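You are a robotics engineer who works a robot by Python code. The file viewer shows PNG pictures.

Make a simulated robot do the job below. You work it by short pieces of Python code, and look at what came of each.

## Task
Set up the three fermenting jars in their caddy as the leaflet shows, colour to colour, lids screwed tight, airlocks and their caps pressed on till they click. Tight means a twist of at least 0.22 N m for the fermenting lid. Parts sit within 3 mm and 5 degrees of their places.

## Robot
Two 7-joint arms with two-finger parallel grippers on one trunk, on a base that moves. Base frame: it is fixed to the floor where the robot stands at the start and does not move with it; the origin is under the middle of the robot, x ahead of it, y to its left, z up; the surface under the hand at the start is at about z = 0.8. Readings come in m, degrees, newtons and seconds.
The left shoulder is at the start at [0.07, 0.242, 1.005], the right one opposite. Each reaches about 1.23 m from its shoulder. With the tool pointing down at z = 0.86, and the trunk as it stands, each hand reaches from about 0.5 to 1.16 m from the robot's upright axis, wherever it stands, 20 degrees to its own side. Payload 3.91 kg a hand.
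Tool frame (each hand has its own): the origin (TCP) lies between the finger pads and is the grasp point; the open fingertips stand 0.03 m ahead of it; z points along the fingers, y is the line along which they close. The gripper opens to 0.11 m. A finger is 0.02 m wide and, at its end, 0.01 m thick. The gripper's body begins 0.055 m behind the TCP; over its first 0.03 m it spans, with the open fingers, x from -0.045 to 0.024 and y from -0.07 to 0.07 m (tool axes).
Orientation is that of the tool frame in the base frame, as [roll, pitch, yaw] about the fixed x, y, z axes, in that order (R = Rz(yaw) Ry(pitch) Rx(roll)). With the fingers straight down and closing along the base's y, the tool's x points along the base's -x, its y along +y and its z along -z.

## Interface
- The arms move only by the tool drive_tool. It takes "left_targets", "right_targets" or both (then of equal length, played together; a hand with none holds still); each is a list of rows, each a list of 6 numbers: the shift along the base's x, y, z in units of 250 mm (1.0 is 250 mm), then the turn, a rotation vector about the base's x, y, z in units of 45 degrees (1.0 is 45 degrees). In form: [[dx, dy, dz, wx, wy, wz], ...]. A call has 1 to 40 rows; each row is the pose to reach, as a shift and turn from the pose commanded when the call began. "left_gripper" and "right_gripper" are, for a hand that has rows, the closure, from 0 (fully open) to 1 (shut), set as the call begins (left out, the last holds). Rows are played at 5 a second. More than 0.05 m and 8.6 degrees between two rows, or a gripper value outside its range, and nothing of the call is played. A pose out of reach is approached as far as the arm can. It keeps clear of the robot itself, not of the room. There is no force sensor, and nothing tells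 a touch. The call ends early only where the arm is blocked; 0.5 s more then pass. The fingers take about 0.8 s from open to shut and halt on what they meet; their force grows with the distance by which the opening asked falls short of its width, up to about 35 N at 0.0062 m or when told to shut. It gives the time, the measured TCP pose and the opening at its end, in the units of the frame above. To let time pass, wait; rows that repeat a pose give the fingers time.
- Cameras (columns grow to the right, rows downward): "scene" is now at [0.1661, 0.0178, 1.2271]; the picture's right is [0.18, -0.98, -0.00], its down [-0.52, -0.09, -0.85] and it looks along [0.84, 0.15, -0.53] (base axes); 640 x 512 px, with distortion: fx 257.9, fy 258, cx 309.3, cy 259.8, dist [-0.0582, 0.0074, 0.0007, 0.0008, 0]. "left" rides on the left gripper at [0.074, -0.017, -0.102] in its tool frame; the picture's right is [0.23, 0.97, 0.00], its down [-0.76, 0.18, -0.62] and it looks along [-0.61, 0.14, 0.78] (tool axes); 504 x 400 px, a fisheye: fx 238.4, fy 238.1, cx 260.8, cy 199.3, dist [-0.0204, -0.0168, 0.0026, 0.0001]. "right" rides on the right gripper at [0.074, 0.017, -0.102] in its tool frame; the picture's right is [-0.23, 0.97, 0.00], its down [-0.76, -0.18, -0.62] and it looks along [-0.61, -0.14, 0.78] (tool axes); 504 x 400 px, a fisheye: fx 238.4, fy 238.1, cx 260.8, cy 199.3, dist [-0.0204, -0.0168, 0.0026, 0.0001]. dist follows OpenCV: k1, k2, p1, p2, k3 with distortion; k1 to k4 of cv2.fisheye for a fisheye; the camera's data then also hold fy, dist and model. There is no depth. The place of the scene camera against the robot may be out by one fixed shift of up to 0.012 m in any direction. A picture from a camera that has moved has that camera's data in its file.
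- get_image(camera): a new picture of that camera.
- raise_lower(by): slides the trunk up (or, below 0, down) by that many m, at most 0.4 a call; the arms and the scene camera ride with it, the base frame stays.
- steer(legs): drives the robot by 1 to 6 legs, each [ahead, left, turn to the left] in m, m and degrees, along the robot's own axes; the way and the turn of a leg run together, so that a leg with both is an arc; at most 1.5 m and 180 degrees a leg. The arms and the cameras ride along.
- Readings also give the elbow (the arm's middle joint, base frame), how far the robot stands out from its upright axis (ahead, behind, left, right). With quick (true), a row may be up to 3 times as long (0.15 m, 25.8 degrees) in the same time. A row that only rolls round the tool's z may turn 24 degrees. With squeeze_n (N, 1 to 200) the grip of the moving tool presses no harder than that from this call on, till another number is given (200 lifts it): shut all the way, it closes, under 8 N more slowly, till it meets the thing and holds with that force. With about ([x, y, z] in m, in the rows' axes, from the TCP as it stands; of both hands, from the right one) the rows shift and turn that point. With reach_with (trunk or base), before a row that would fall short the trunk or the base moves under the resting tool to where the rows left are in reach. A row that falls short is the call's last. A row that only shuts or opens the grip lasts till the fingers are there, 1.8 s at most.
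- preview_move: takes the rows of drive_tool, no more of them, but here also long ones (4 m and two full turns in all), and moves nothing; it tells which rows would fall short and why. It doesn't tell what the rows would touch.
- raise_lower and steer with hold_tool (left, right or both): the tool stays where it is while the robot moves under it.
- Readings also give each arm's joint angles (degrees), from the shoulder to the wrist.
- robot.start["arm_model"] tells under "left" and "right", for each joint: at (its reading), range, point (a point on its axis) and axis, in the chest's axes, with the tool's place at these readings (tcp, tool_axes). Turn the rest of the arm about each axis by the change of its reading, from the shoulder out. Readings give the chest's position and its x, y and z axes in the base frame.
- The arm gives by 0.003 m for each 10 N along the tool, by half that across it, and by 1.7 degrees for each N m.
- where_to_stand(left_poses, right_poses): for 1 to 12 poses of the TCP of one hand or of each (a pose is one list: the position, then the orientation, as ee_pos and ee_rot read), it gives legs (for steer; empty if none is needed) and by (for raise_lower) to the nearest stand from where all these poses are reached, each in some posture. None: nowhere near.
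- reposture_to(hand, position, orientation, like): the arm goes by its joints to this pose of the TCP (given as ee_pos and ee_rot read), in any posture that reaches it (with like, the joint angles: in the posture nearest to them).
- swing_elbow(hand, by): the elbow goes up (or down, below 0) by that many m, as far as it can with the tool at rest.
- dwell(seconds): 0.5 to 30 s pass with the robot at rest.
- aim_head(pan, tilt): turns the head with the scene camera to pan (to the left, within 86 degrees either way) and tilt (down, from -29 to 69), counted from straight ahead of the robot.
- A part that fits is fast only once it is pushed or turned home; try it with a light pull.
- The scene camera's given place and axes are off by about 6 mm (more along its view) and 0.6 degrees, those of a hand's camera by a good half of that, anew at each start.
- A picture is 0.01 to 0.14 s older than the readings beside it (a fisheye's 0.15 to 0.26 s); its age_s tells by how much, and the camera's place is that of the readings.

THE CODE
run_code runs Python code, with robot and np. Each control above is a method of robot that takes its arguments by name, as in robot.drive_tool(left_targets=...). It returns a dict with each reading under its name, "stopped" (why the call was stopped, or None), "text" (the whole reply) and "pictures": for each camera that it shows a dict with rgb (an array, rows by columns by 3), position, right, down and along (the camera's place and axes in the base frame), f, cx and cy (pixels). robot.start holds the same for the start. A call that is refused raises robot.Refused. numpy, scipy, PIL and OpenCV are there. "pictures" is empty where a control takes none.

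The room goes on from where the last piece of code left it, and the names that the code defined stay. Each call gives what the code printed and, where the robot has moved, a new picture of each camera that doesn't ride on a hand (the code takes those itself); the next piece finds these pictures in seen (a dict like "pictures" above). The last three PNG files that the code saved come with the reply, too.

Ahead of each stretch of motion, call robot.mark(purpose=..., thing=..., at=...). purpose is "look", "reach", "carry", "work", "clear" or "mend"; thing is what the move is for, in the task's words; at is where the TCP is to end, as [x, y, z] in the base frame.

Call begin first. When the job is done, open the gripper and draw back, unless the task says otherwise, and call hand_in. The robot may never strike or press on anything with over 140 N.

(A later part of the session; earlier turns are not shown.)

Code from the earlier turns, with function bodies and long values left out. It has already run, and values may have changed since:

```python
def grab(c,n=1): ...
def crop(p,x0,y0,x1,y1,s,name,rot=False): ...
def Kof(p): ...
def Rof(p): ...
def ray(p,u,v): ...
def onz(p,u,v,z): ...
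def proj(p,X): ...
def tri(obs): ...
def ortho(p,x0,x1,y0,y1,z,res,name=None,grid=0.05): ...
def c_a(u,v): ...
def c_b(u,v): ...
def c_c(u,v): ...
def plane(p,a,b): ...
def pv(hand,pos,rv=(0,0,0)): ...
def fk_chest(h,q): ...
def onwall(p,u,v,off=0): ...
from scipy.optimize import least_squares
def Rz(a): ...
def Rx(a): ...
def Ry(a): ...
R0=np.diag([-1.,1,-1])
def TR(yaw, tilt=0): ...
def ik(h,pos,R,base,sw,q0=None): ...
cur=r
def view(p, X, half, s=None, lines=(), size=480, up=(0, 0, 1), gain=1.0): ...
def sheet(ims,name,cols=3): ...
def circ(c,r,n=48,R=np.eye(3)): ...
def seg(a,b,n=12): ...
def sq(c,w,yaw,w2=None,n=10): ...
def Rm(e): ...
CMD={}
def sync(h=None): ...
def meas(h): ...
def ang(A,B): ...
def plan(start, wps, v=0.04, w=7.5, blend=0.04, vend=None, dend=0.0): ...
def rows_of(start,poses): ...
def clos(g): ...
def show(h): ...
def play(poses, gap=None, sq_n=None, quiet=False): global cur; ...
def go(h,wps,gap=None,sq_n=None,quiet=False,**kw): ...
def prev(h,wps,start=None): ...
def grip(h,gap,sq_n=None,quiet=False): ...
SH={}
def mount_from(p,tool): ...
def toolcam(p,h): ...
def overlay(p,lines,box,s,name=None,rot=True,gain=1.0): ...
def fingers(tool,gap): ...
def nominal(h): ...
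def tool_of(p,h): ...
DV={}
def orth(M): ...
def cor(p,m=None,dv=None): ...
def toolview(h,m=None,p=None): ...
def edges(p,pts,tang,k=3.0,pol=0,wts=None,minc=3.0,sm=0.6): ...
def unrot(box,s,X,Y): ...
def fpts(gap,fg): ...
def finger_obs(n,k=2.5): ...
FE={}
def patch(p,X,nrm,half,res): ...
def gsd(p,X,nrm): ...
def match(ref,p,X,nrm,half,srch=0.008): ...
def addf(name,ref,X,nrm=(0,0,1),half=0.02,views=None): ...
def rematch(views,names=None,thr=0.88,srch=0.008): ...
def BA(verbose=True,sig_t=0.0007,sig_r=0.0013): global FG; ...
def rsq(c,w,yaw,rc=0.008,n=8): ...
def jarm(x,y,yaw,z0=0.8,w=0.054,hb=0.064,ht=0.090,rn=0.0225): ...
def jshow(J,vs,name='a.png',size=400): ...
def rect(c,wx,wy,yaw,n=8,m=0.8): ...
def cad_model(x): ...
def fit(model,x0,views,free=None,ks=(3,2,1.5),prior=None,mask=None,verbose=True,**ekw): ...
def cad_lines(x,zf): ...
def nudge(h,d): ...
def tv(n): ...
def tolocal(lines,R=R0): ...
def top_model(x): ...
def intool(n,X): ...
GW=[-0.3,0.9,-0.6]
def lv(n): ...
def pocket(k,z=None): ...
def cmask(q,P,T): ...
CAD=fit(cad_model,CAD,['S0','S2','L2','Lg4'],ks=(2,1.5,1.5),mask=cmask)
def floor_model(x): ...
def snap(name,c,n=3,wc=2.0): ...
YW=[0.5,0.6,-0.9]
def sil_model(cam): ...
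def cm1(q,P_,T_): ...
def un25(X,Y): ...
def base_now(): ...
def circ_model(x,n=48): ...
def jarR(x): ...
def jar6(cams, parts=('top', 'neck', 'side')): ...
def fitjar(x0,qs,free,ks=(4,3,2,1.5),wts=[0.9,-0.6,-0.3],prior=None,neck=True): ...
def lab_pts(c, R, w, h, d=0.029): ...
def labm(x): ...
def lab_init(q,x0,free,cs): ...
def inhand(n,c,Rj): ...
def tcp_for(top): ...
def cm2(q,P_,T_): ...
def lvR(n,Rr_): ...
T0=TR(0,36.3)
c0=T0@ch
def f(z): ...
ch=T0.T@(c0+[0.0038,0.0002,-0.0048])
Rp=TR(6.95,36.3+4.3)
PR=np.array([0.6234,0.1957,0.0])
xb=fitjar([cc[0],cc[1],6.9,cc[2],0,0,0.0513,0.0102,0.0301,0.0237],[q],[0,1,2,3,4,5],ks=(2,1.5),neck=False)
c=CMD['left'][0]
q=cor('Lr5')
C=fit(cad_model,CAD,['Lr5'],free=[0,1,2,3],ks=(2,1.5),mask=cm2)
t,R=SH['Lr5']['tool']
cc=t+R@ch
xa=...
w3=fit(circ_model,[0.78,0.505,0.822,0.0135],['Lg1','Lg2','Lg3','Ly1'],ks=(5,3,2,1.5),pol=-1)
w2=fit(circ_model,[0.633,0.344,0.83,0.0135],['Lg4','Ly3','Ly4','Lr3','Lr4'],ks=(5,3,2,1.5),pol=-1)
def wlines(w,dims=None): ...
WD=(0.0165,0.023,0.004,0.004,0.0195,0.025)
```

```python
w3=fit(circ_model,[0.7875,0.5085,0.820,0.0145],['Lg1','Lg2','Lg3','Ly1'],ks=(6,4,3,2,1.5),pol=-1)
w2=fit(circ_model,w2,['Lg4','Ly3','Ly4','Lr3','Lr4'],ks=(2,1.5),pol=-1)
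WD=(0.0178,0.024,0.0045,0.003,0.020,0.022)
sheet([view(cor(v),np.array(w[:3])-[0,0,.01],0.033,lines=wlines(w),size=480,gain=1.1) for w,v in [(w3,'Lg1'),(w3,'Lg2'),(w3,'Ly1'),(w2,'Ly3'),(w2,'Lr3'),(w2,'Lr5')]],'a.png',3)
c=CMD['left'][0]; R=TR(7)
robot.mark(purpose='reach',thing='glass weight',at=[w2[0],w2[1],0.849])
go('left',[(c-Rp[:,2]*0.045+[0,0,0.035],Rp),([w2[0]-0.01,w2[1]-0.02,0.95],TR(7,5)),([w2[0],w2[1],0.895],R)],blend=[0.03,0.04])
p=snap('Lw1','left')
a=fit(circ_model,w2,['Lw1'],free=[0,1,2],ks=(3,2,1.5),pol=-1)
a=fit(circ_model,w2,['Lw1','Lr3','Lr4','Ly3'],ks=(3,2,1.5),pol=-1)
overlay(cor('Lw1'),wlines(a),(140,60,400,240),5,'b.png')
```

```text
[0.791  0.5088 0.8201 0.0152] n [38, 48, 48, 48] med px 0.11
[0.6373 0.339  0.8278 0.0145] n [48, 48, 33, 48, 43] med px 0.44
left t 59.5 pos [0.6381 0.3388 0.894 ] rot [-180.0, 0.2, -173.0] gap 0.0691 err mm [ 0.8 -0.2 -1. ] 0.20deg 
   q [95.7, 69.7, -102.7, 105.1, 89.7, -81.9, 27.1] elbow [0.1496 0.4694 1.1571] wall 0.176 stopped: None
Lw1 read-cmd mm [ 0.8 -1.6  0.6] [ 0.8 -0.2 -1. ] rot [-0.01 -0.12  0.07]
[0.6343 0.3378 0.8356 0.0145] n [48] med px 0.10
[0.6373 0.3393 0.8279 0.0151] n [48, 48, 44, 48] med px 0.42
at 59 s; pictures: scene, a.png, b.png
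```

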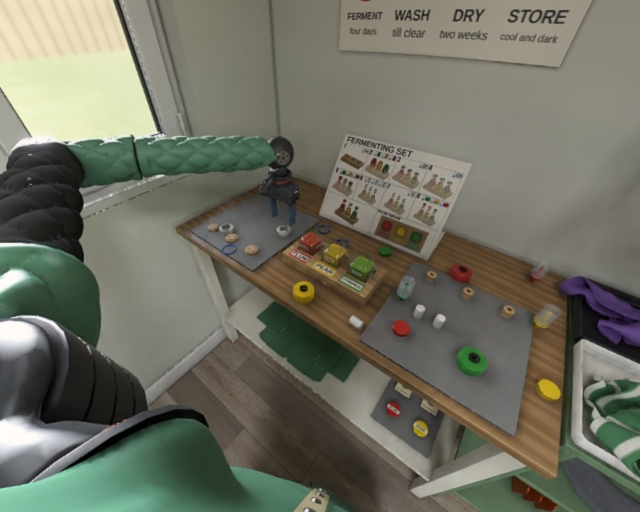

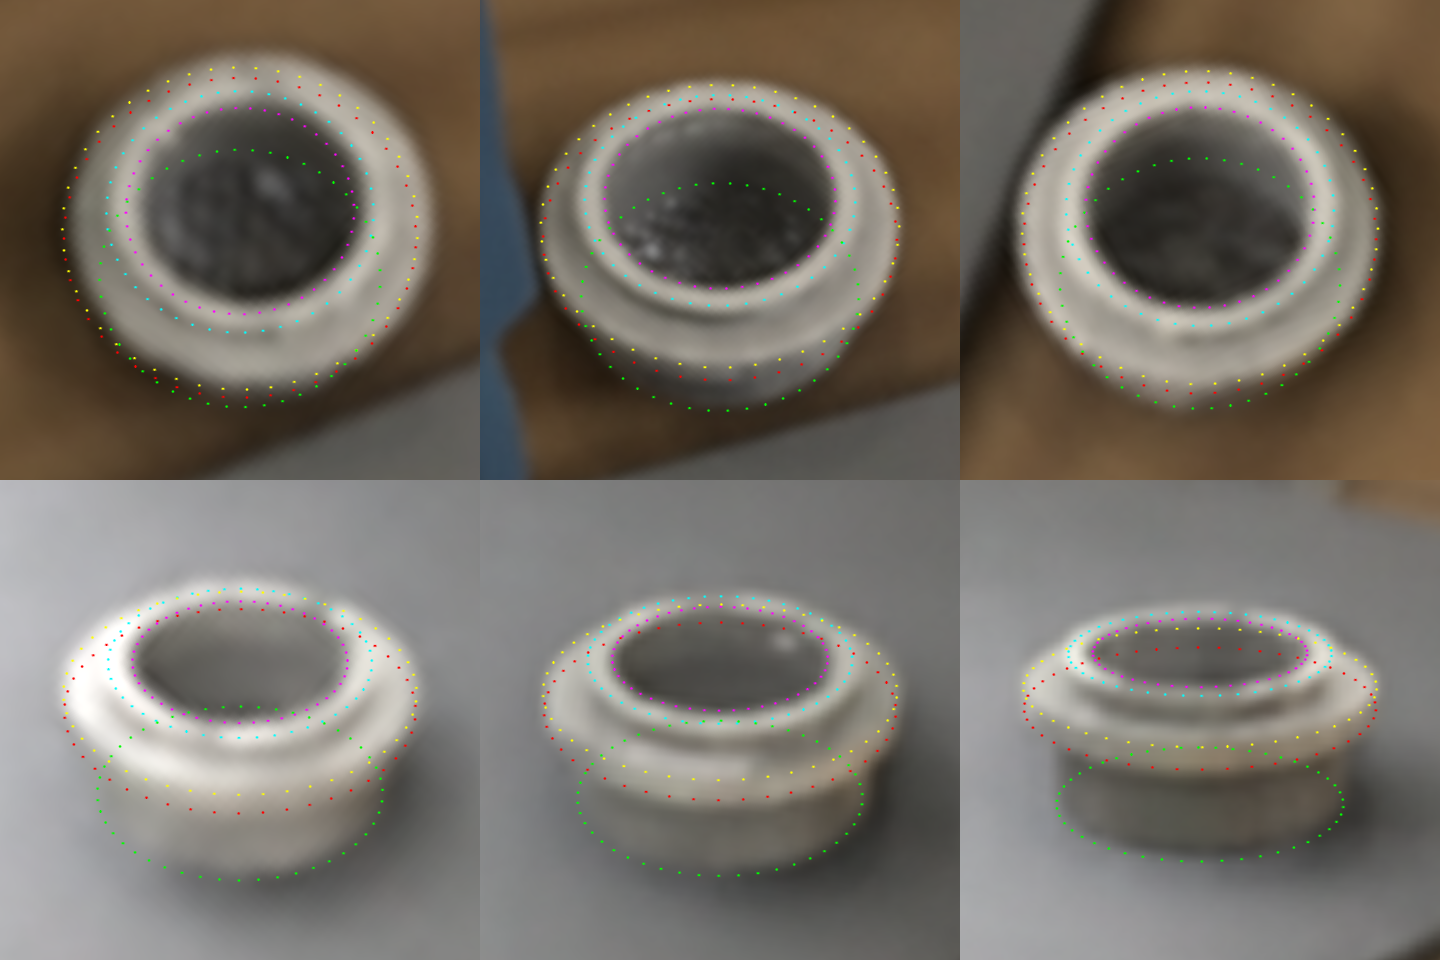

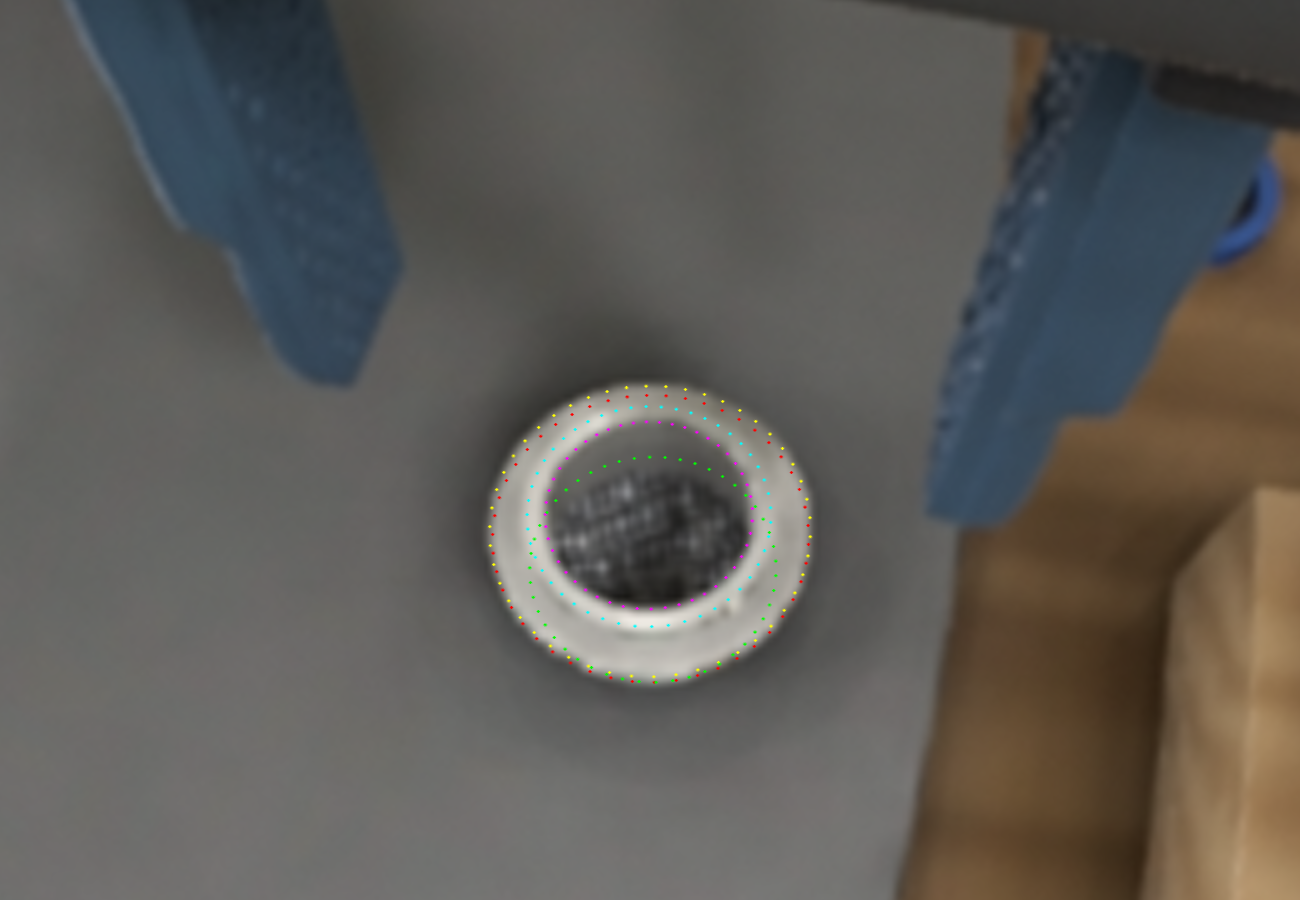

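```python
RI=0.0151
w2=a
go('left',[([w2[0]-0.0003,w2[1]+0.0002,0.8495],R)],gap=0.062,v=0.025,quiet=True)
grip('left',0.0,sq_n=15)
p=snap('Lw2','left')
wi=fit(circ_model,[0,0,-0.0215,RI],[lv('Lw2')],free=[0,1,2],ks=(3,2,1.5),pol=-1)
overlay(lv('Lw2'),wlines(wi)+[(fingers((np.zeros(3),R0),cur['left_finger_gap']),(255,0,0))],(160,90,380,250),5,'a.png')
JP={}
for k,vs,W in (('g',['Ly3','Ly4','Ly5'],GW),('y',['Lr3','Lr4','Lr5','Lr6'],YW),('y',['Ly5'],YW),('r',['Lr6'],[0.9,-0.6,-0.3])):
    P=pocket(k); x=fit(top_model,[P[0],P[1],6.9,0.869,0.0513,0.0102],vs,free=[0,1,2,3],ks=(3,2,1.5),wts=W,pol=1,minc=2,prior={3:(0.869,0.0003)}); print(k,P,np.round((x[:2]-P[:2])*1000,1))
```

```text
left t 62.1 pos [0.6379 0.34   0.8491] rot [-179.8, 0.2, -172.8] gap 0.0465 err mm [ 0.9  0.5 -0.4] 0.35deg 
   q [92.7, 69.0, -104.1, 104.2, 87.9, -78.0, 27.1] elbow [0.1574 0.4732 1.1459] wall 0.173 stopped: None
Lw2 read-cmd mm [ 0.5 -0.9 -0.5] [ 0.9  0.5 -0.4] rot [-0.18 -0.11  0.11]
[-0.0028  0.0002 -0.0198  0.0151] n [48] med px 0.19
[0.6446 0.0227 7.2116 0.8688 0.0513 0.0102] n [52, 6, 51] med px 0.31
g [0.644  0.0216 0.8384] [0.6 1.1]
[0.6341 0.1096 6.0969 0.8697 0.0513 0.0102] n [18, 51, 3, 47] med px 0.23
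y [0.6337 0.1087 0.8384] [0.4 0.9]
[0.6346 0.1088 6.5938 0.8687 0.0513 0.0102] n [49] med px 0.11
y [0.6337 0.1087 0.8384] [1.  0.1]
[0.6238 0.1954 6.3847 0.8695 0.0513 0.0102] n [40] med px 0.19
r [0.6233 0.1959 0.8384] [ 0.5 -0.5]
at 62 s; pictures: scene, a.png
```

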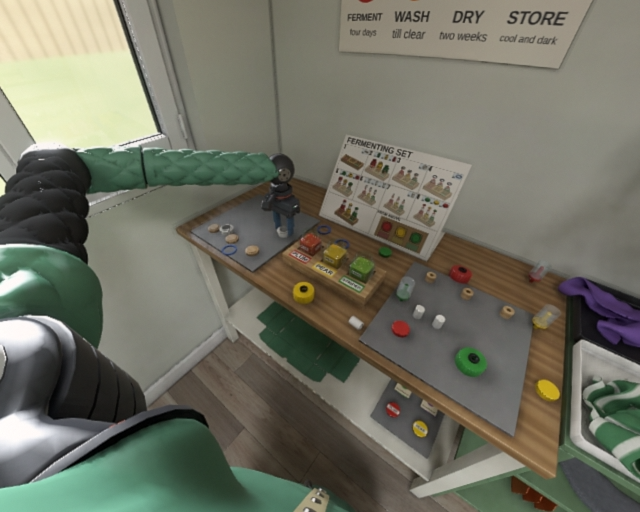

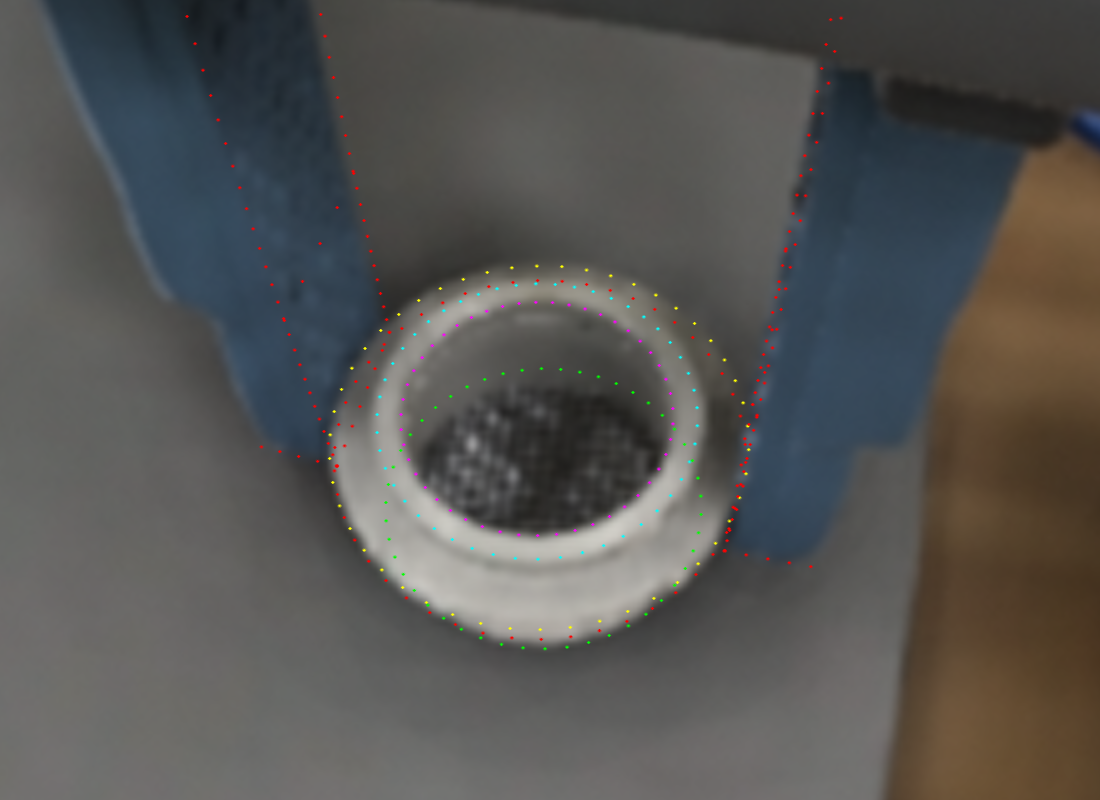

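```python
JP={'g':np.array([0.6446,0.0224,0]),'y':np.array([0.6344,0.1090,0]),'r':np.array([0.6235,0.1955,0])}
R=TR(7); c=CMD['left'][0]; P=JP['r']+Rz(7)@[0.0017,-0.0002,0]
robot.mark(purpose='carry',thing='glass weight',at=[P[0],P[1],0.929])
go('left',[(c+[0,0,0.115],R),([P[0],P[1],0.968],R),([P[0],P[1],0.950],R)],blend=[0.05,0.02])
p=snap('Lw3','left'); s=snap('S5','scene',6); q=cor('Lw3')
wi=fit(circ_model,wi,[lv('Lw3')],free=[0,1,2],ks=(3,2,1.5),pol=-1)
RW=[0.9,-0.6,-0.3]
xr=fit(top_model,[P[0],P[1],6.9,0.869,0.0513,0.0102],['Lw3'],free=[0,1,2,3],ks=(3,2,1.5),wts=RW,pol=1,minc=2,prior={3:(0.869,0.0003)})
xy=fit(top_model,[*JP['y'][:2],6.9,0.869,0.0513,0.0102],['Lw3'],free=[0,1,2,3],ks=(3,2,1.5),wts=YW,pol=1,minc=2,prior={3:(0.869,0.0003)})
overlay(q,[top_model(xr)[0],top_model(xy)[0],(circ([xr[0],xr[1],0.899],0.0237),(0,255,255)),(circ([xy[0],xy[1],0.899],0.0237),(0,255,255))],(110,60,380,240),5,'a.png',gain=1.1)
```

```text
left t 64.4 pos [0.6254 0.1956 0.9497] rot [179.9, 0.0, -172.9] gap 0.0461 err mm [ 0.2  0.1 -0.3] 0.14deg 
   q [99.6, 64.7, -101.1, 117.1, 92.1, -85.7, 43.9] elbow [0.1962 0.4598 1.1803] wall 0.191 stopped: None
Lw3 read-cmd mm [ 0.8 -0.6 -1.2] [ 0.2  0.1 -0.3] rot [0.06 0.04 0.09]
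[-0.0029  0.     -0.0193  0.0151] n [48] med px 0.20
[0.6211 0.1957 6.4653 0.8692 0.0513 0.0102] n [43] med px 0.18
[0.6335 0.1095 6.9249 0.8693 0.0513 0.0102] n [52] med px 0.11
at 64 s; pictures: scene, a.png
```

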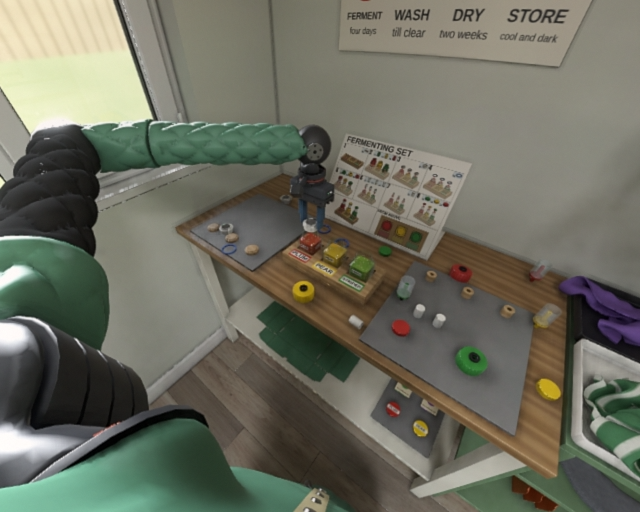

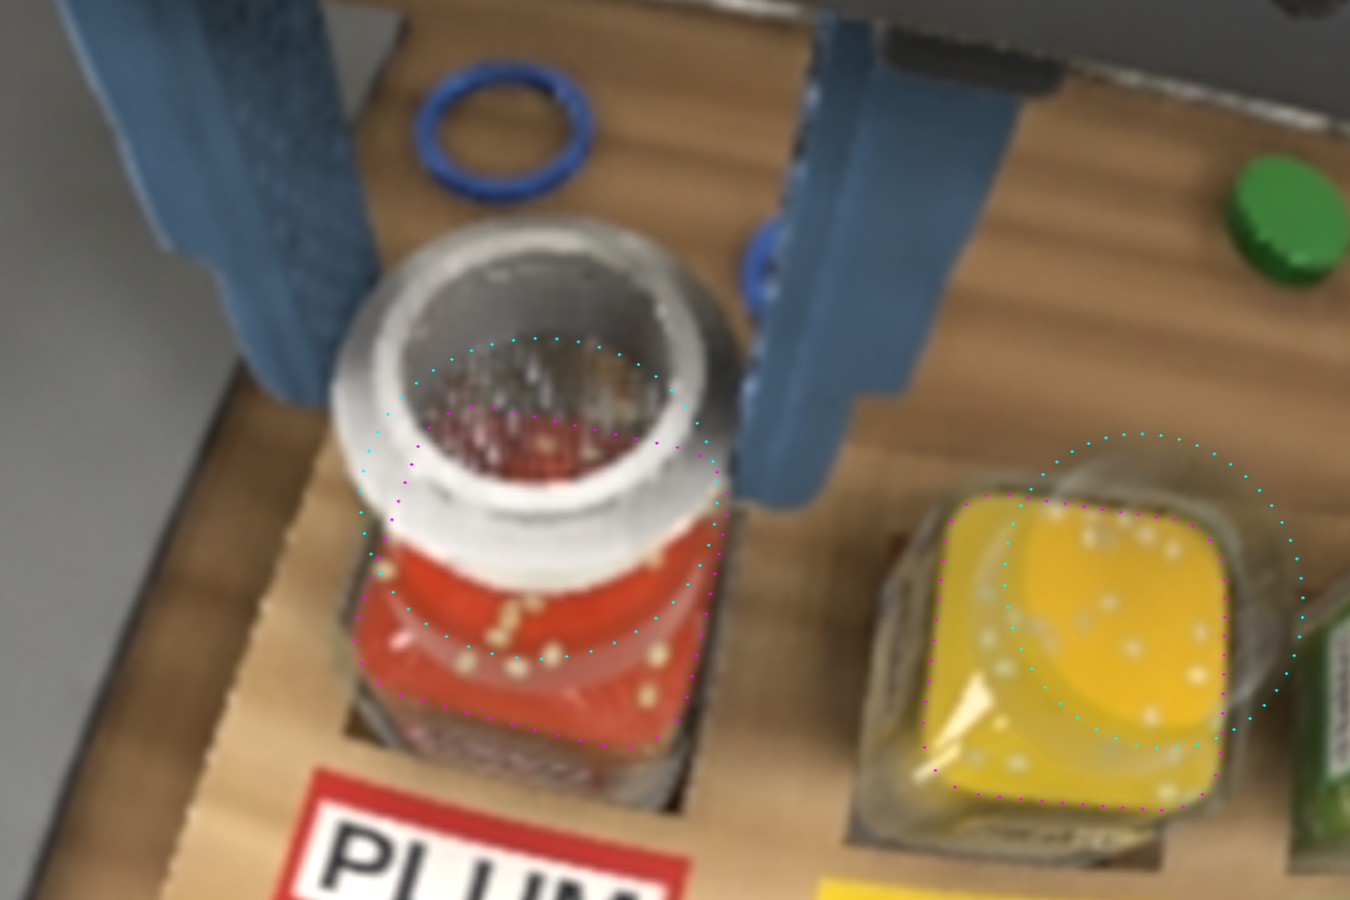

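```python
def localize(n,names=None,thr=0.85,srch=0.005,verbose=True,sig=(0.0007,0.0015)):
    DV.pop(n,None); obs=[]
    for k,f in FE.items():
        if len(f['obs'])<2 or (names and not any(k.startswith(a) for a in names)): continue
        ref=cor(f['ref']); m=match(ref,cor(n),f['X'],f['n'],f['half'],srch)
        if m and m[1]>thr:
            off=f['obs'][f['ref']]-proj(ref,f['X'])[0]; obs.append((k,f['X'],m[0]))
    if not obs: print('no features'); return
    X=np.array([o[1] for o in obs]); U=np.array([o[2] for o in obs])
    def f(d): return np.r_[(proj(cor(SH[n],None,d),X)-U).ravel()/0.2,d[:3]/sig[0],d[3:]/sig[1]]
    r=least_squares(f,np.zeros(6),x_scale=0.001,loss='soft_l1',f_scale=2); DV[n]=r.x
    if verbose: print(n,[o[0] for o in obs],'dv',np.round(r.x[:3]*1000,1),np.round(np.degrees(r.x[3:]),2),'rms px %.2f'%(np.sqrt(np.mean(r.fun[:-6]**2))*0.2))
def toolof(n):
    q=cor(n); m=toolview(SH[n]['cam']); Rt=Rof(q).T@Rof(m); return q['position']-Rt@m['position'],Rt
# richer feature set on the caddy's labels, tied over all close views
for k,base in (('r','lab1'),('y','lab2'),('g','lab3')):
    for j,dy in enumerate((-0.025,-0.008,0.008,0.025)): addf(f'cl{k}{j}','Ly3',FE[base]['X']+Rz(6.8)@[0,dy,0],half=0.011)
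NV=['Lg5','Ly3','Ly4','Lr3','Lr4','Lr5','Lw3']
cl=[k for k in FE if k.startswith('cl')]
rematch(['Lg4']+NV,names=cl,thr=0.85,srch=0.004)
rematch(NV,names=[k for k in FE if k[:3] in('lab',) or k in('b1','b2','yl')],thr=0.85,srch=0.004)
rematch(['Lr3','Lr4','Lr5'],names=[k for k in FE if k[:2]=='lf'],thr=0.9,srch=0.005)
for n in ('Lw1','Ly1','Lr1'): finger_obs(n,2)
BA()
for k in cl: print(k,FE[k]['X'],len(FE[k]['obs']))
print(toolof('Lw3')[0],CMD['left'][0])
```

```text
L0 19 rms 0.06 dv [-0.3 -0.5 -0.5] [-0.04  0.04  0.01]
L2 25 rms 0.07 dv [ 0.3 -0.1 -0. ] [ 0.01 -0.02 -0.04]
Lg4 28 rms 0.10 dv [ 1.2 -0.3 -0.7] [0.04 0.02 0.02]
Lg5 19 rms 0.12 dv [ 0.3  1.3 -0.4] [0.02 0.01 0.08]
Lr3 7 rms 0.07 dv [-0.4  0.4  0.8] [-0.01 -0.02  0.02]
Lr4 9 rms 0.11 dv [-0.9  0.4 -1. ] [-0.02 -0.04 -0.02]
Lr5 11 rms 0.22 dv [ 0.  -0.1  0.2] [0.03 0.08 0.06]
Lw3 18 rms 0.06 dv [ 0.9  0.1 -0.7] [ 0.03 -0.04 -0.04]
Ly3 21 rms 0.12 dv [-0.5 -0.1  0.1] [-0.03 -0.03 -0.03]
Ly4 18 rms 0.06 dv [ 0.1 -0.2  2.1] [ 0.   -0.01 -0.09]
R0 6 rms 0.05 dv [0.2 0.3 0. ] [ 0.01 -0.01  0.  ]
R2 9 rms 0.07 dv [-0.3 -0.1 -0. ] [-0.    0.02  0.02]
S0 46 rms 0.10 dv [ 0.7 -1.2  0.2] [-0.03 -0.02  0.  ]
S1 9 rms 0.10 dv [ 0.3 -2.6  1.1] [-0.05 -0.05 -0.02]
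S2 46 rms 0.10 dv [-2.2 -0.4 -0.4] [-0.03  0.02 -0.  ]
S3 8 rms 0.06 dv [-1.5 -0.3 -0.5] [-0.02  0.04  0.02]
 fingers L0 38 rms 0.33
 fingers L2 41 rms 0.33
 fingers Lg1 43 rms 0.23
 fingers R0 43 rms 0.42
 fingers R2 44 rms 0.26
 fingers Lw1 35 rms 0.57
 fingers Ly1 43 rms 0.27
 fingers Lr1 37 rms 0.41
left [-5.1 -0.6  9.6] [-0.01 -0.18 -0.2 ] sd [0.2 0.4 0.5] [0.08 0.07 0.05]
right [-2.3 -0.2 -0.3] [ 0.23  0.32 -0.08] sd [0.3 0.5 0.5] [0.14 0.11 0.07]
scene [2.3 2.2 7.6] [-0.12  0.3  -0.09] sd [1.2 1.4 1.1] [0.09 0.09 0.07]
FG [0.0097 0.0293 0.0003]
clr0 [0.5728 0.1639 0.8384] 8
clr1 [0.5708 0.1809 0.8384] 8
clr2 [0.5689 0.1969 0.8384] 8
clr3 [0.5669 0.2139 0.8383] 7
cly0 [0.5837 0.0766 0.8384] 6
cly1 [0.5817 0.0937 0.8384] 8
cly2 [0.5798 0.1097 0.8385] 7
cly3 [0.5778 0.1267 0.8385] 7
clg0 [ 0.5945 -0.0118  0.8384] 5
clg1 [0.5925 0.0052 0.8384] 5
clg2 [0.5907 0.0212 0.8383] 5
clg3 [0.5886 0.0382 0.8384] 5
[0.6264 0.1955 0.9489] [0.6252 0.1955 0.95  ]
at 64 s; pictures: none, as the robot has not moved
```

```python
q=cor('Lw3')
def inner_model(x): return circ_model([x[0],x[1],x[2],x[3]],60)
wi=fit(circ_model,wi,[lv('Lw3')],free=[0,1,2],ks=(3,2,1.5),pol=-1)
xr=fit(top_model,xr,['Lw3'],free=[0,1,2,3],ks=(3,2,1.5),wts=RW,pol=1,minc=2,prior={3:(0.869,0.0003)})
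xy=fit(top_model,xy,['Lw3'],free=[0,1,2,3],ks=(3,2,1.5),wts=YW,pol=1,minc=2)
xy=fit(top_model,xy,['Lw3','Ly4','Lr4','Lr5'],free=[0,1,2,3,4],ks=(3,2,1.5),wts=YW,pol=1,minc=2)
CAD=fit(cad_model,CAD,['Lg4','Lg5'],ks=(2,1.5,1.5),mask=cmask)
xa=fit(labm,xa,['Lr5'],free=[0,1,2,3,4,5,7],ks=(3,2,1.2,1),wts=[0,0,1],minc=3,sm=0.4,prior={2:(6.9,0.5),4:(0,0.01),5:(0,0.01)})
t,Rt=toolof('Lw3'); print('weight axis',t+Rt@R0@wi[:3],'pockets',pocket('r'),pocket('y'))
sheet([view(q,[x[0],x[1],0.895],0.036,lines=[(circ([x[0],x[1],0.899],0.0237),(0,255,255)),(circ([x[0],x[1],0.899],0.021),(0,0,255))],size=700,gain=1.1) for x in (xr,xy)],'a.png',2)
```

```text
[-0.0029 -0.0001 -0.0185  0.0151] n [48] med px 0.20
[0.6221 0.1957 6.4075 0.8691 0.0513 0.0102] n [43] med px 0.20
[0.6344 0.1096 6.9185 0.8696 0.0513 0.0102] n [52] med px 0.11
[0.6352 0.1088 6.6715 0.868  0.0519 0.0102] n [52, 21, 51, 51] med px 0.20
[0.6341 0.1081 6.9054 0.8383 0.0878 0.06  ] n [62, 58] med px 0.09
[0.6222 0.1952 6.8556 0.8594 0.0019 0.0003 0.0292 0.01  ] n [44] med px 0.09
weight axis [0.6235 0.1951 0.9304] pockets [0.6235 0.1953 0.8383] [0.6341 0.1081 0.8383]
at 64 s; pictures: a.png
```

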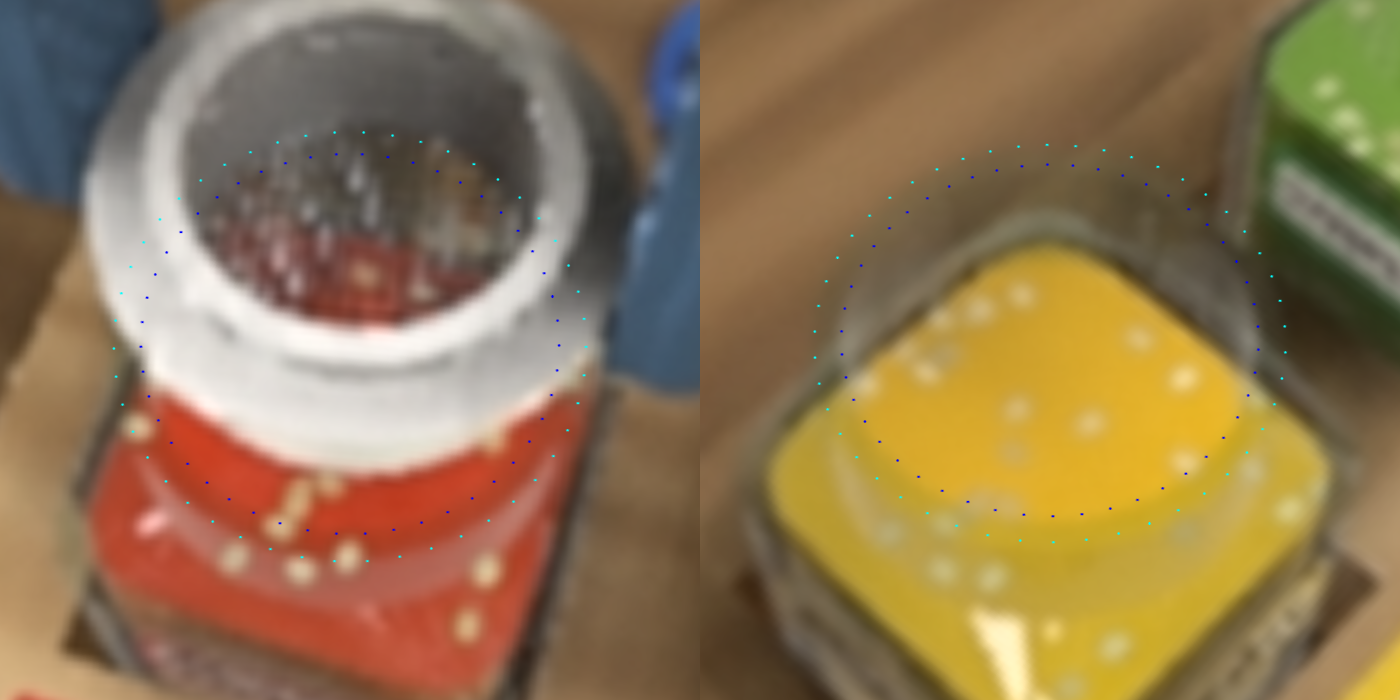

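```python
c=CMD['left'][0]; d=np.array([-0.0017,0.0003,0])
go('left',[(c+d+[0,0,-0.003],R),(c+d+[0,0,-0.0198],R)],blend=0.002,v=0.006,vend=0.004)
p=snap('Lw4','left'); localize('Lw4',['cl','lab'])
wi=fit(circ_model,wi,[lv('Lw4')],free=[0,1,2],ks=(3,2,1.5),pol=-1); print(toolof('Lw4')[0])
overlay(cor('Lw4'),[(circ([xr[0],xr[1],0.899],0.0237),(0,255,255))],(160,70,380,240),5,'a.png',gain=1.1)
```

```text
left t 65.7 pos [0.6251 0.1954 0.9298] rot [-180.0, 0.0, -172.9] gap 0.0461 err mm [ 1.6 -0.4 -0.4] 0.10deg 
   q [98.0, 64.8, -101.5, 117.2, 90.7, -84.5, 44.0] elbow [0.1923 0.4612 1.173 ] wall 0.189 stopped: None
Lw4 read-cmd mm [ 0.  -0.5  0.6] [ 1.6 -0.4 -0.4] rot [0.01 0.05 0.06]
Lw4 ['lab10', 'lab20', 'lab21', 'lab31', 'clr0', 'clr1', 'clr2', 'clr3', 'cly0', 'cly1', 'cly2', 'cly3', 'clg0', 'clg1', 'clg2', 'clg3'] dv [ 0.7 -0.1 -0.9] [ 0.07 -0.02 -0.04] rms px 0.08
[-0.0026  0.0002 -0.0191  0.0151] n [48] med px 0.10
[0.6247 0.1955 0.9294]
at 66 s; pictures: scene, a.png
```

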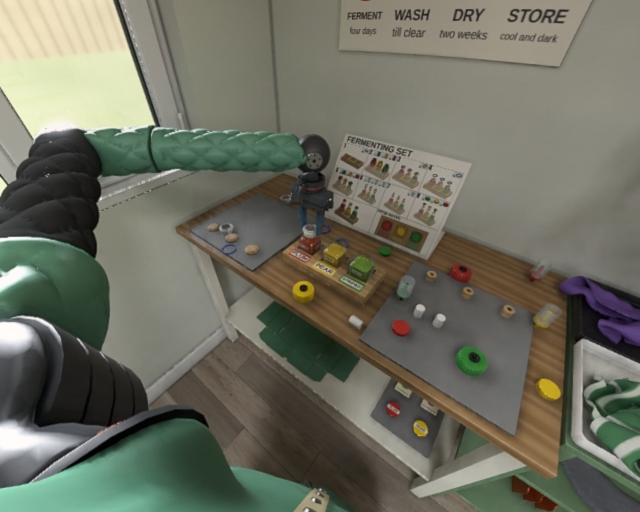

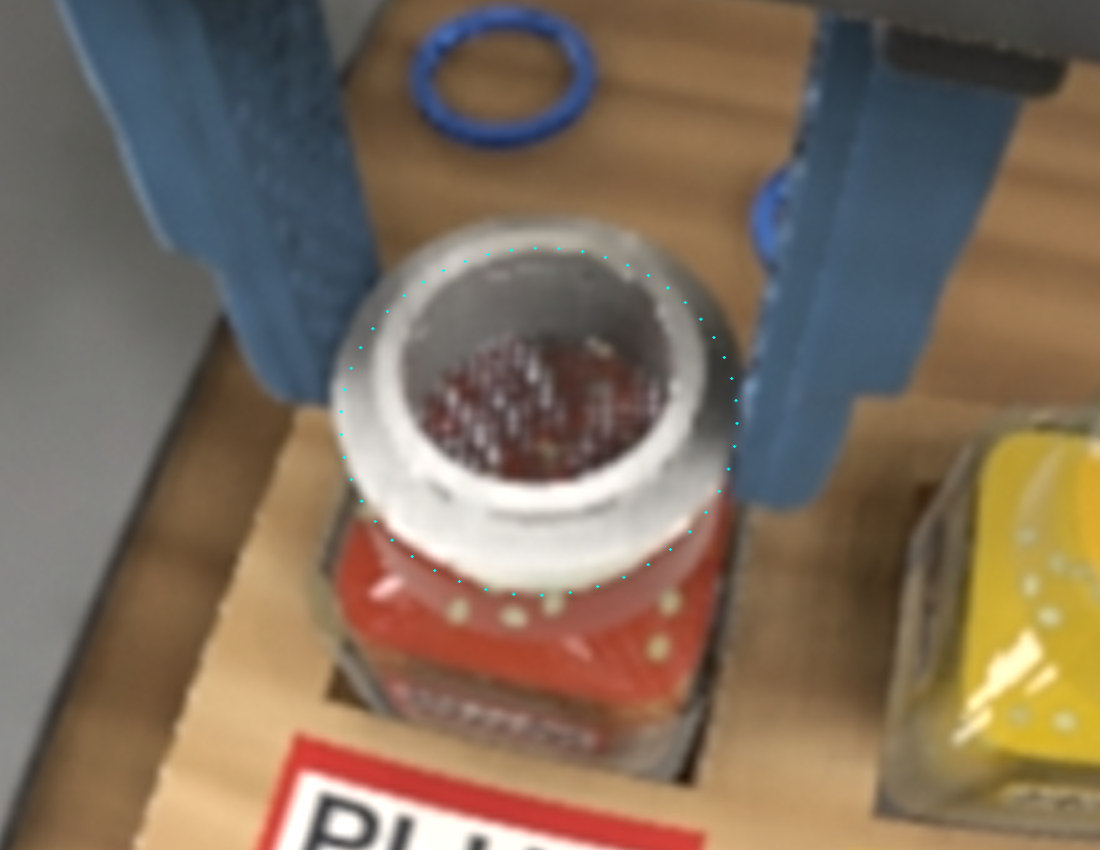

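```python
nudge('left',[0.9,-0.1,-0.7])
robot.mark(purpose='clear',thing='glass weight',at=list(CMD['left'][0]+[0,0,0.03]))
grip('left',0.062,quiet=True)
p=snap('Lw5','left'); localize('Lw5',['cl','lab'],verbose=False)
RI=0.0152
WS={}
WS['r']=fit(circ_model,[xr[0],xr[1],0.9065,RI],['Lw5'],free=[0,1,2],ks=(4,3,2,1.5),pol=-1)
a=overlay(cor('Lw5'),wlines(WS['r']),(160,70,380,240),3.5)
assert abs(WS['r'][2]-0.9065)<0.003
c=CMD['left'][0]; R3=TR(25)
robot.mark(purpose='reach',thing='glass weight',at=[w3[0],w3[1],0.842])
go('left',[(c+[0,0,0.04],R),([0.74,0.46,0.95],TR(22)),([w3[0],w3[1],0.885],R3)],blend=[0.02,0.07])
p=snap('Lw6','left')
w3=fit(circ_model,[w3[0],w3[1],0.820,RI],['Lw6'],free=[0,1,2],ks=(4,3,2,1.5),pol=-1,prior={2:(0.820,0.0003)})
b=overlay(cor('Lw6'),wlines(w3),(160,70,380,240),3.5); sheet([a,b],'a.png',2)
```

```text
Lw5 read-cmd mm [-1.6 -1.  -0.8] [-0.7 -0.3  0.2] rot [-0.02  0.08  0.1 ]
[0.622  0.1957 0.9069 0.0152] n [48] med px 0.15
left t 69.7 pos [0.7904 0.5093 0.8854] rot [-179.9, 0.2, -155.2] gap 0.0623 err mm [-0.6  0.5  0.4] 0.30deg 
   q [93.4, 54.3, -102.6, 65.4, 95.8, -81.2, 20.2] elbow [0.2897 0.4278 1.1531] wall 0.234 stopped: None
Lw6 read-cmd mm [-1.6  0.1  0.2] [-0.6  0.5  0.4] rot [ 0.02 -0.2  -0.19]
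[0.7917 0.5075 0.8218 0.0152] n [48] med px 0.09
at 70 s; pictures: scene, a.png
```

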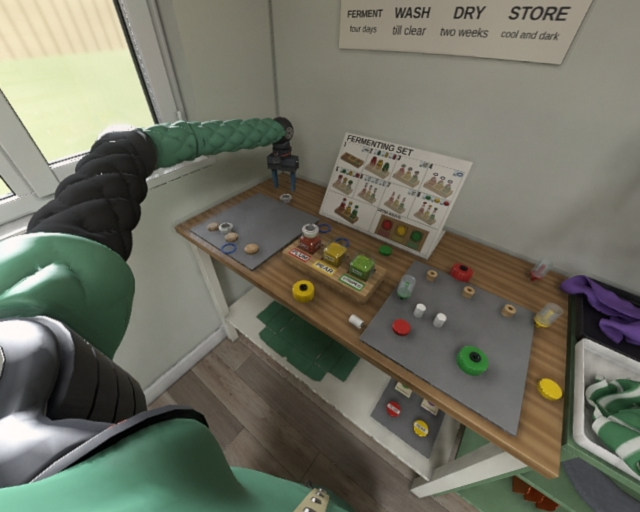

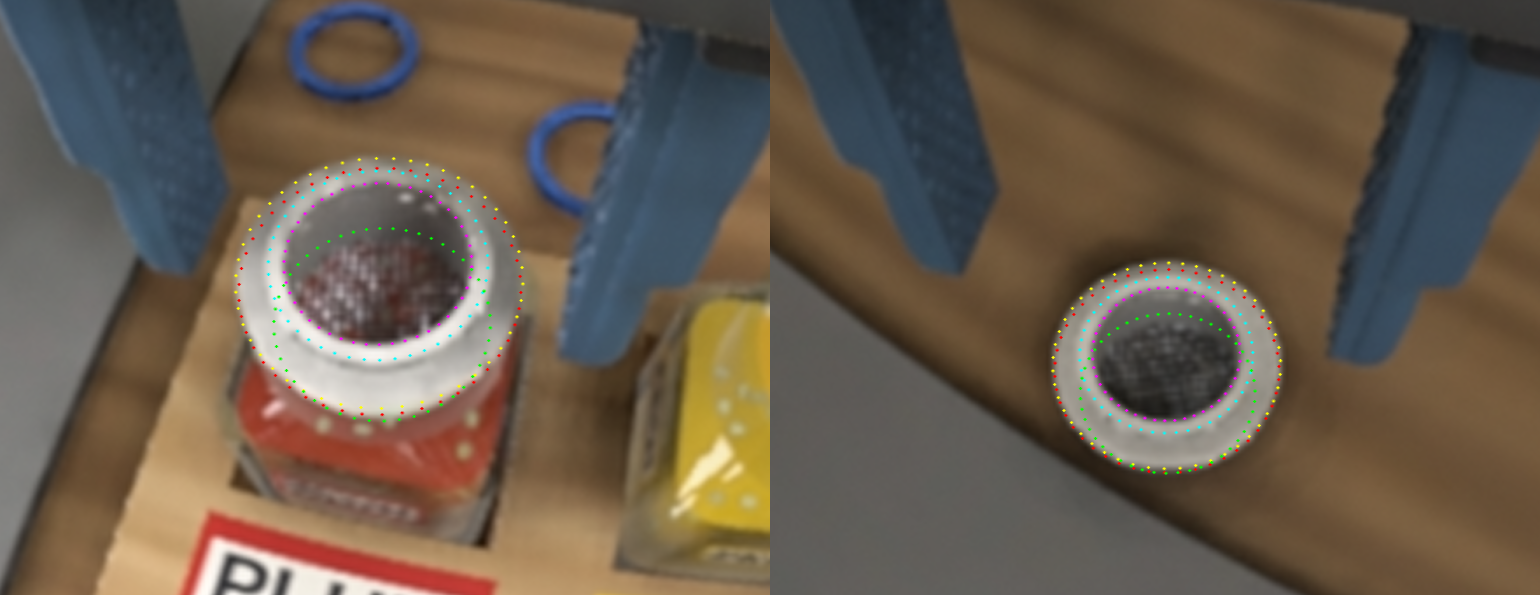

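```python
def pick_weight(w,Rg,ztop,tag):
    go('left',[([w[0],w[1],ztop+0.0202],Rg)],v=0.025,quiet=True)
    grip('left',0.0,sq_n=15)
    snap(tag,'left')
    return fit(circ_model,[0,0,-0.020,RI],[lv(tag)],free=[0,1,2],ks=(4,3,2,1.5),pol=-1)
wi=pick_weight(w3,R3,0.8212,'Lw7')
assert 0.044<cur['left_finger_gap']<0.049 and abs(wi[0])<0.005
R=TR(7); c=CMD['left'][0]; P=JP['g']-Rz(7)@[wi[0],wi[1],0]
robot.mark(purpose='carry',thing='glass weight',at=[P[0],P[1],0.929])
go('left',[(c+[0,0,0.06],R3),([0.73,0.40,0.975],TR(18)),([P[0],P[1],0.978],R),([P[0],P[1],0.949],R)],blend=[0.04,0.08,0.028])
def hover_meas(tag,k,W):
    snap(tag,'left'); localize(tag,['cl','lab']); 
    wi_=fit(circ_model,wi,[lv(tag)],free=[0,1,2],ks=(3,2,1.5),pol=-1)
    xj=fit(top_model,[*JP[k][:2],6.9,0.869,0.0513,0.0102],[tag],free=[0,1,2,3],ks=(3,2,1.5),wts=W,pol=1,minc=2,prior={3:(0.869,0.0003)})
    t,Rt=toolof(tag); ax=t+Rt@R0@wi_[:3]; print('tool',t,'weight',ax,'jar',JP[k])
    overlay(cor(tag),[top_model(xj)[0],(circ([xj[0],xj[1],0.899],0.021),(0,255,255))],(160,70,400,240),5,'a.png',gain=1.1)
    return ax,xj,t
ax,xj,t=hover_meas('Lw8','g',GW)
```

```text
left t 71.9 pos [0.7916 0.5066 0.8427] rot [-179.7, -0.1, -154.9] gap 0.0466 err mm [-0.1 -0.9  1.3] 0.33deg 
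   q [90.1, 53.7, -101.9, 64.4, 95.3, -78.8, 20.3] elbow [0.2966 0.428  1.1351] wall 0.234 stopped: None
Lw7 read-cmd mm [-1.7 -0.3  2.1] [-0.1 -0.9  1.3] rot [-0.28 -0.01  0.16]
[ 0.0003  0.0001 -0.0212  0.0152] n [48] med px 0.10
left t 76.7 pos [0.6435 0.0218 0.9484] rot [-179.8, 0.1, -173.0] gap 0.0461 err mm [-0.8 -0.5 -0.6] 0.22deg 
   q [99.4, 50.1, -100.3, 121.8, 93.0, -83.9, 63.0] elbow [0.3205 0.408  1.1931] wall 0.257 stopped: None
Lw8 read-cmd mm [-2.  -0.6  0.8] [-0.8 -0.5 -0.6] rot [-0.15 -0.12  0.08]
Lw8 ['lab2', 'lab10', 'lab11', 'lab20', 'lab21', 'lab30', 'lab31', 'clr0', 'clr1', 'clr2', 'clr3', 'cly0', 'cly1', 'cly2', 'cly3', 'clg0', 'clg1', 'clg2', 'clg3'] dv [-1.1 -0.5 -0.3] [-0.    0.05 -0.04] rms px 0.15
[ 0.0003  0.0002 -0.0222  0.0152] n [47] med px 0.17
[0.6445 0.0217 7.2799 0.8691 0.0513 0.0102] n [39] med px 0.14
tool [0.6425 0.0214 0.9487] weight [0.6428 0.0216 0.9265] jar [0.6446 0.0224 0.    ]
at 77 s; pictures: scene, a.png
```

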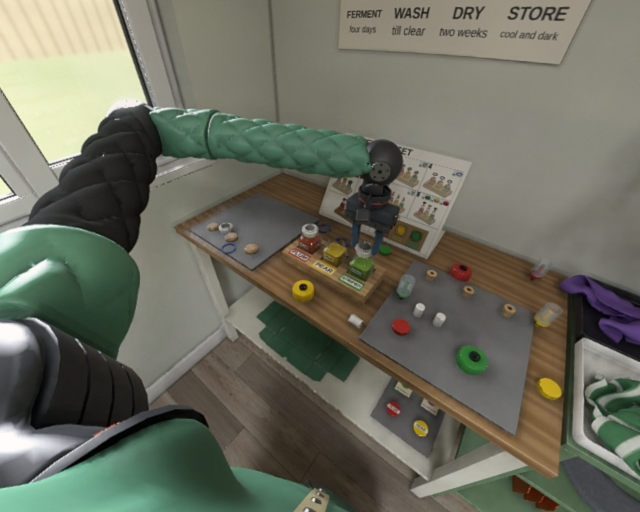

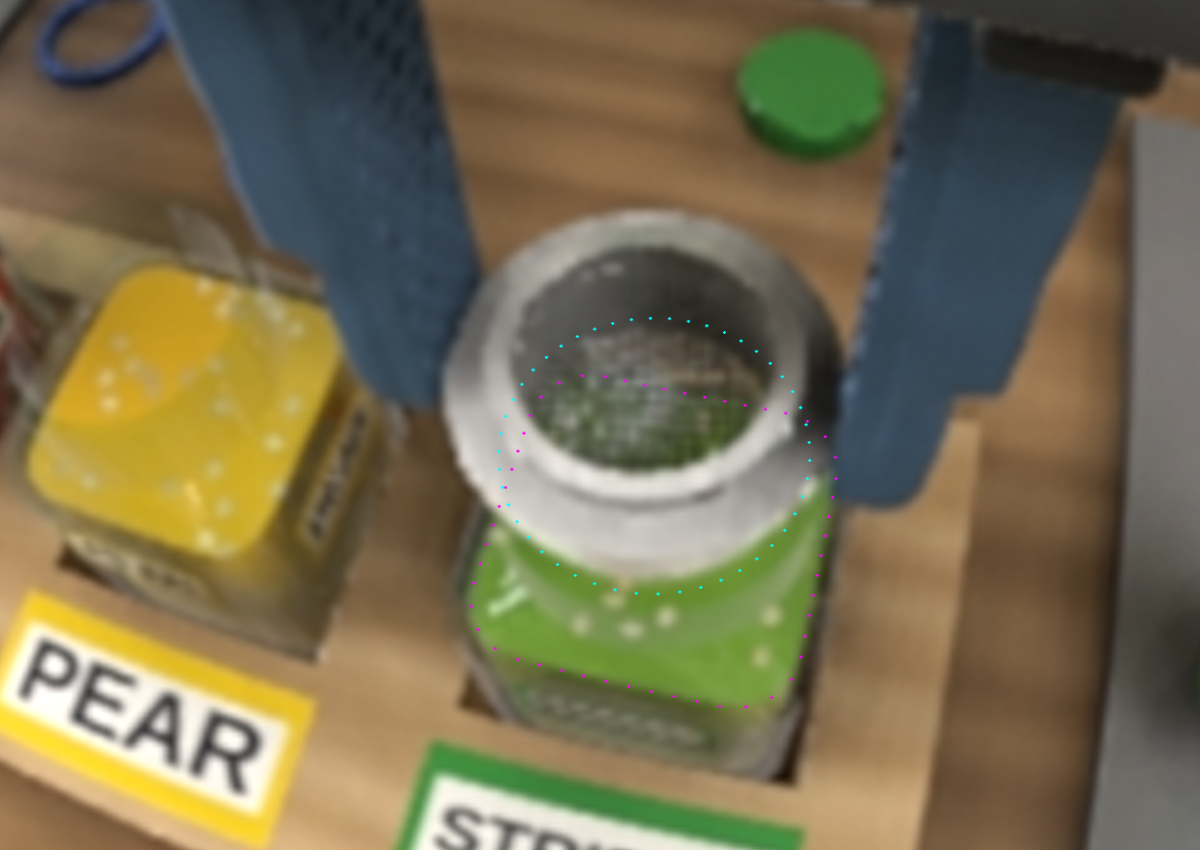

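```python
def set_weight(ax,jar,t,k,tag):
    c=CMD['left'][0]; d=np.r_[np.array(jar[:2])-ax[:2],0]
    go('left',[(c+d+[0,0,-0.002],R),(c+d+[0,0,0.9297-t[2]],R)],blend=0.002,v=0.006,vend=0.004,quiet=True)
    snap(tag,'left'); w_=fit(circ_model,wi,[lv(tag)],free=[0,1,2],ks=(3,2,1.5),pol=-1)
    assert abs(w_[2]-wi[2])<0.002 and abs(w_[0]-wi[0])<0.0015
    robot.mark(purpose='clear',thing='glass weight',at=list(CMD['left'][0]+[0,0,0.03]))
    grip('left',0.062,quiet=True)
    snap(tag+'b','left'); localize(tag+'b',['cl','lab'],verbose=False)
    WS[k]=fit(circ_model,[jar[0],jar[1],0.9065,RI],[tag+'b'],free=[0,1,2],ks=(4,3,2,1.5),pol=-1)
    overlay(cor(tag+'b'),wlines(WS[k]),(160,70,380,240),3.5,'a.png')
set_weight(ax,[0.6445,0.0219],t,'g','Lw9')
w1=fit(circ_model,[0.503,0.495,0.828,RI],['S0','L2','S2'],free=[0,1,2],ks=(2,1.5),pol=-1,prior={2:(0.828,0.0003)})
sheet([ortho(cor(v),0.38,0.6,0.3,0.64,0.822,0.0005) for v in ('S0','L2')],'b.png',2)
```

```text
Lw9 read-cmd mm [-0.1  0.5  0.7] [0.8 1.  0.5] rot [-0.14 -0.02  0.06]
[ 0.0001  0.0001 -0.0218  0.0152] n [46] med px 0.13
Lw9b read-cmd mm [1.3 1.6 0.6] [ 0.3  0.1 -1.1] rot [-0.05  0.12  0.09]
[0.6446 0.0227 0.9077 0.0152] n [48] med px 0.19
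[0.5057 0.4897 0.8275 0.0152] n [48, 48, 48] med px 0.47
at 79 s; pictures: scene, a.png, b.png
```

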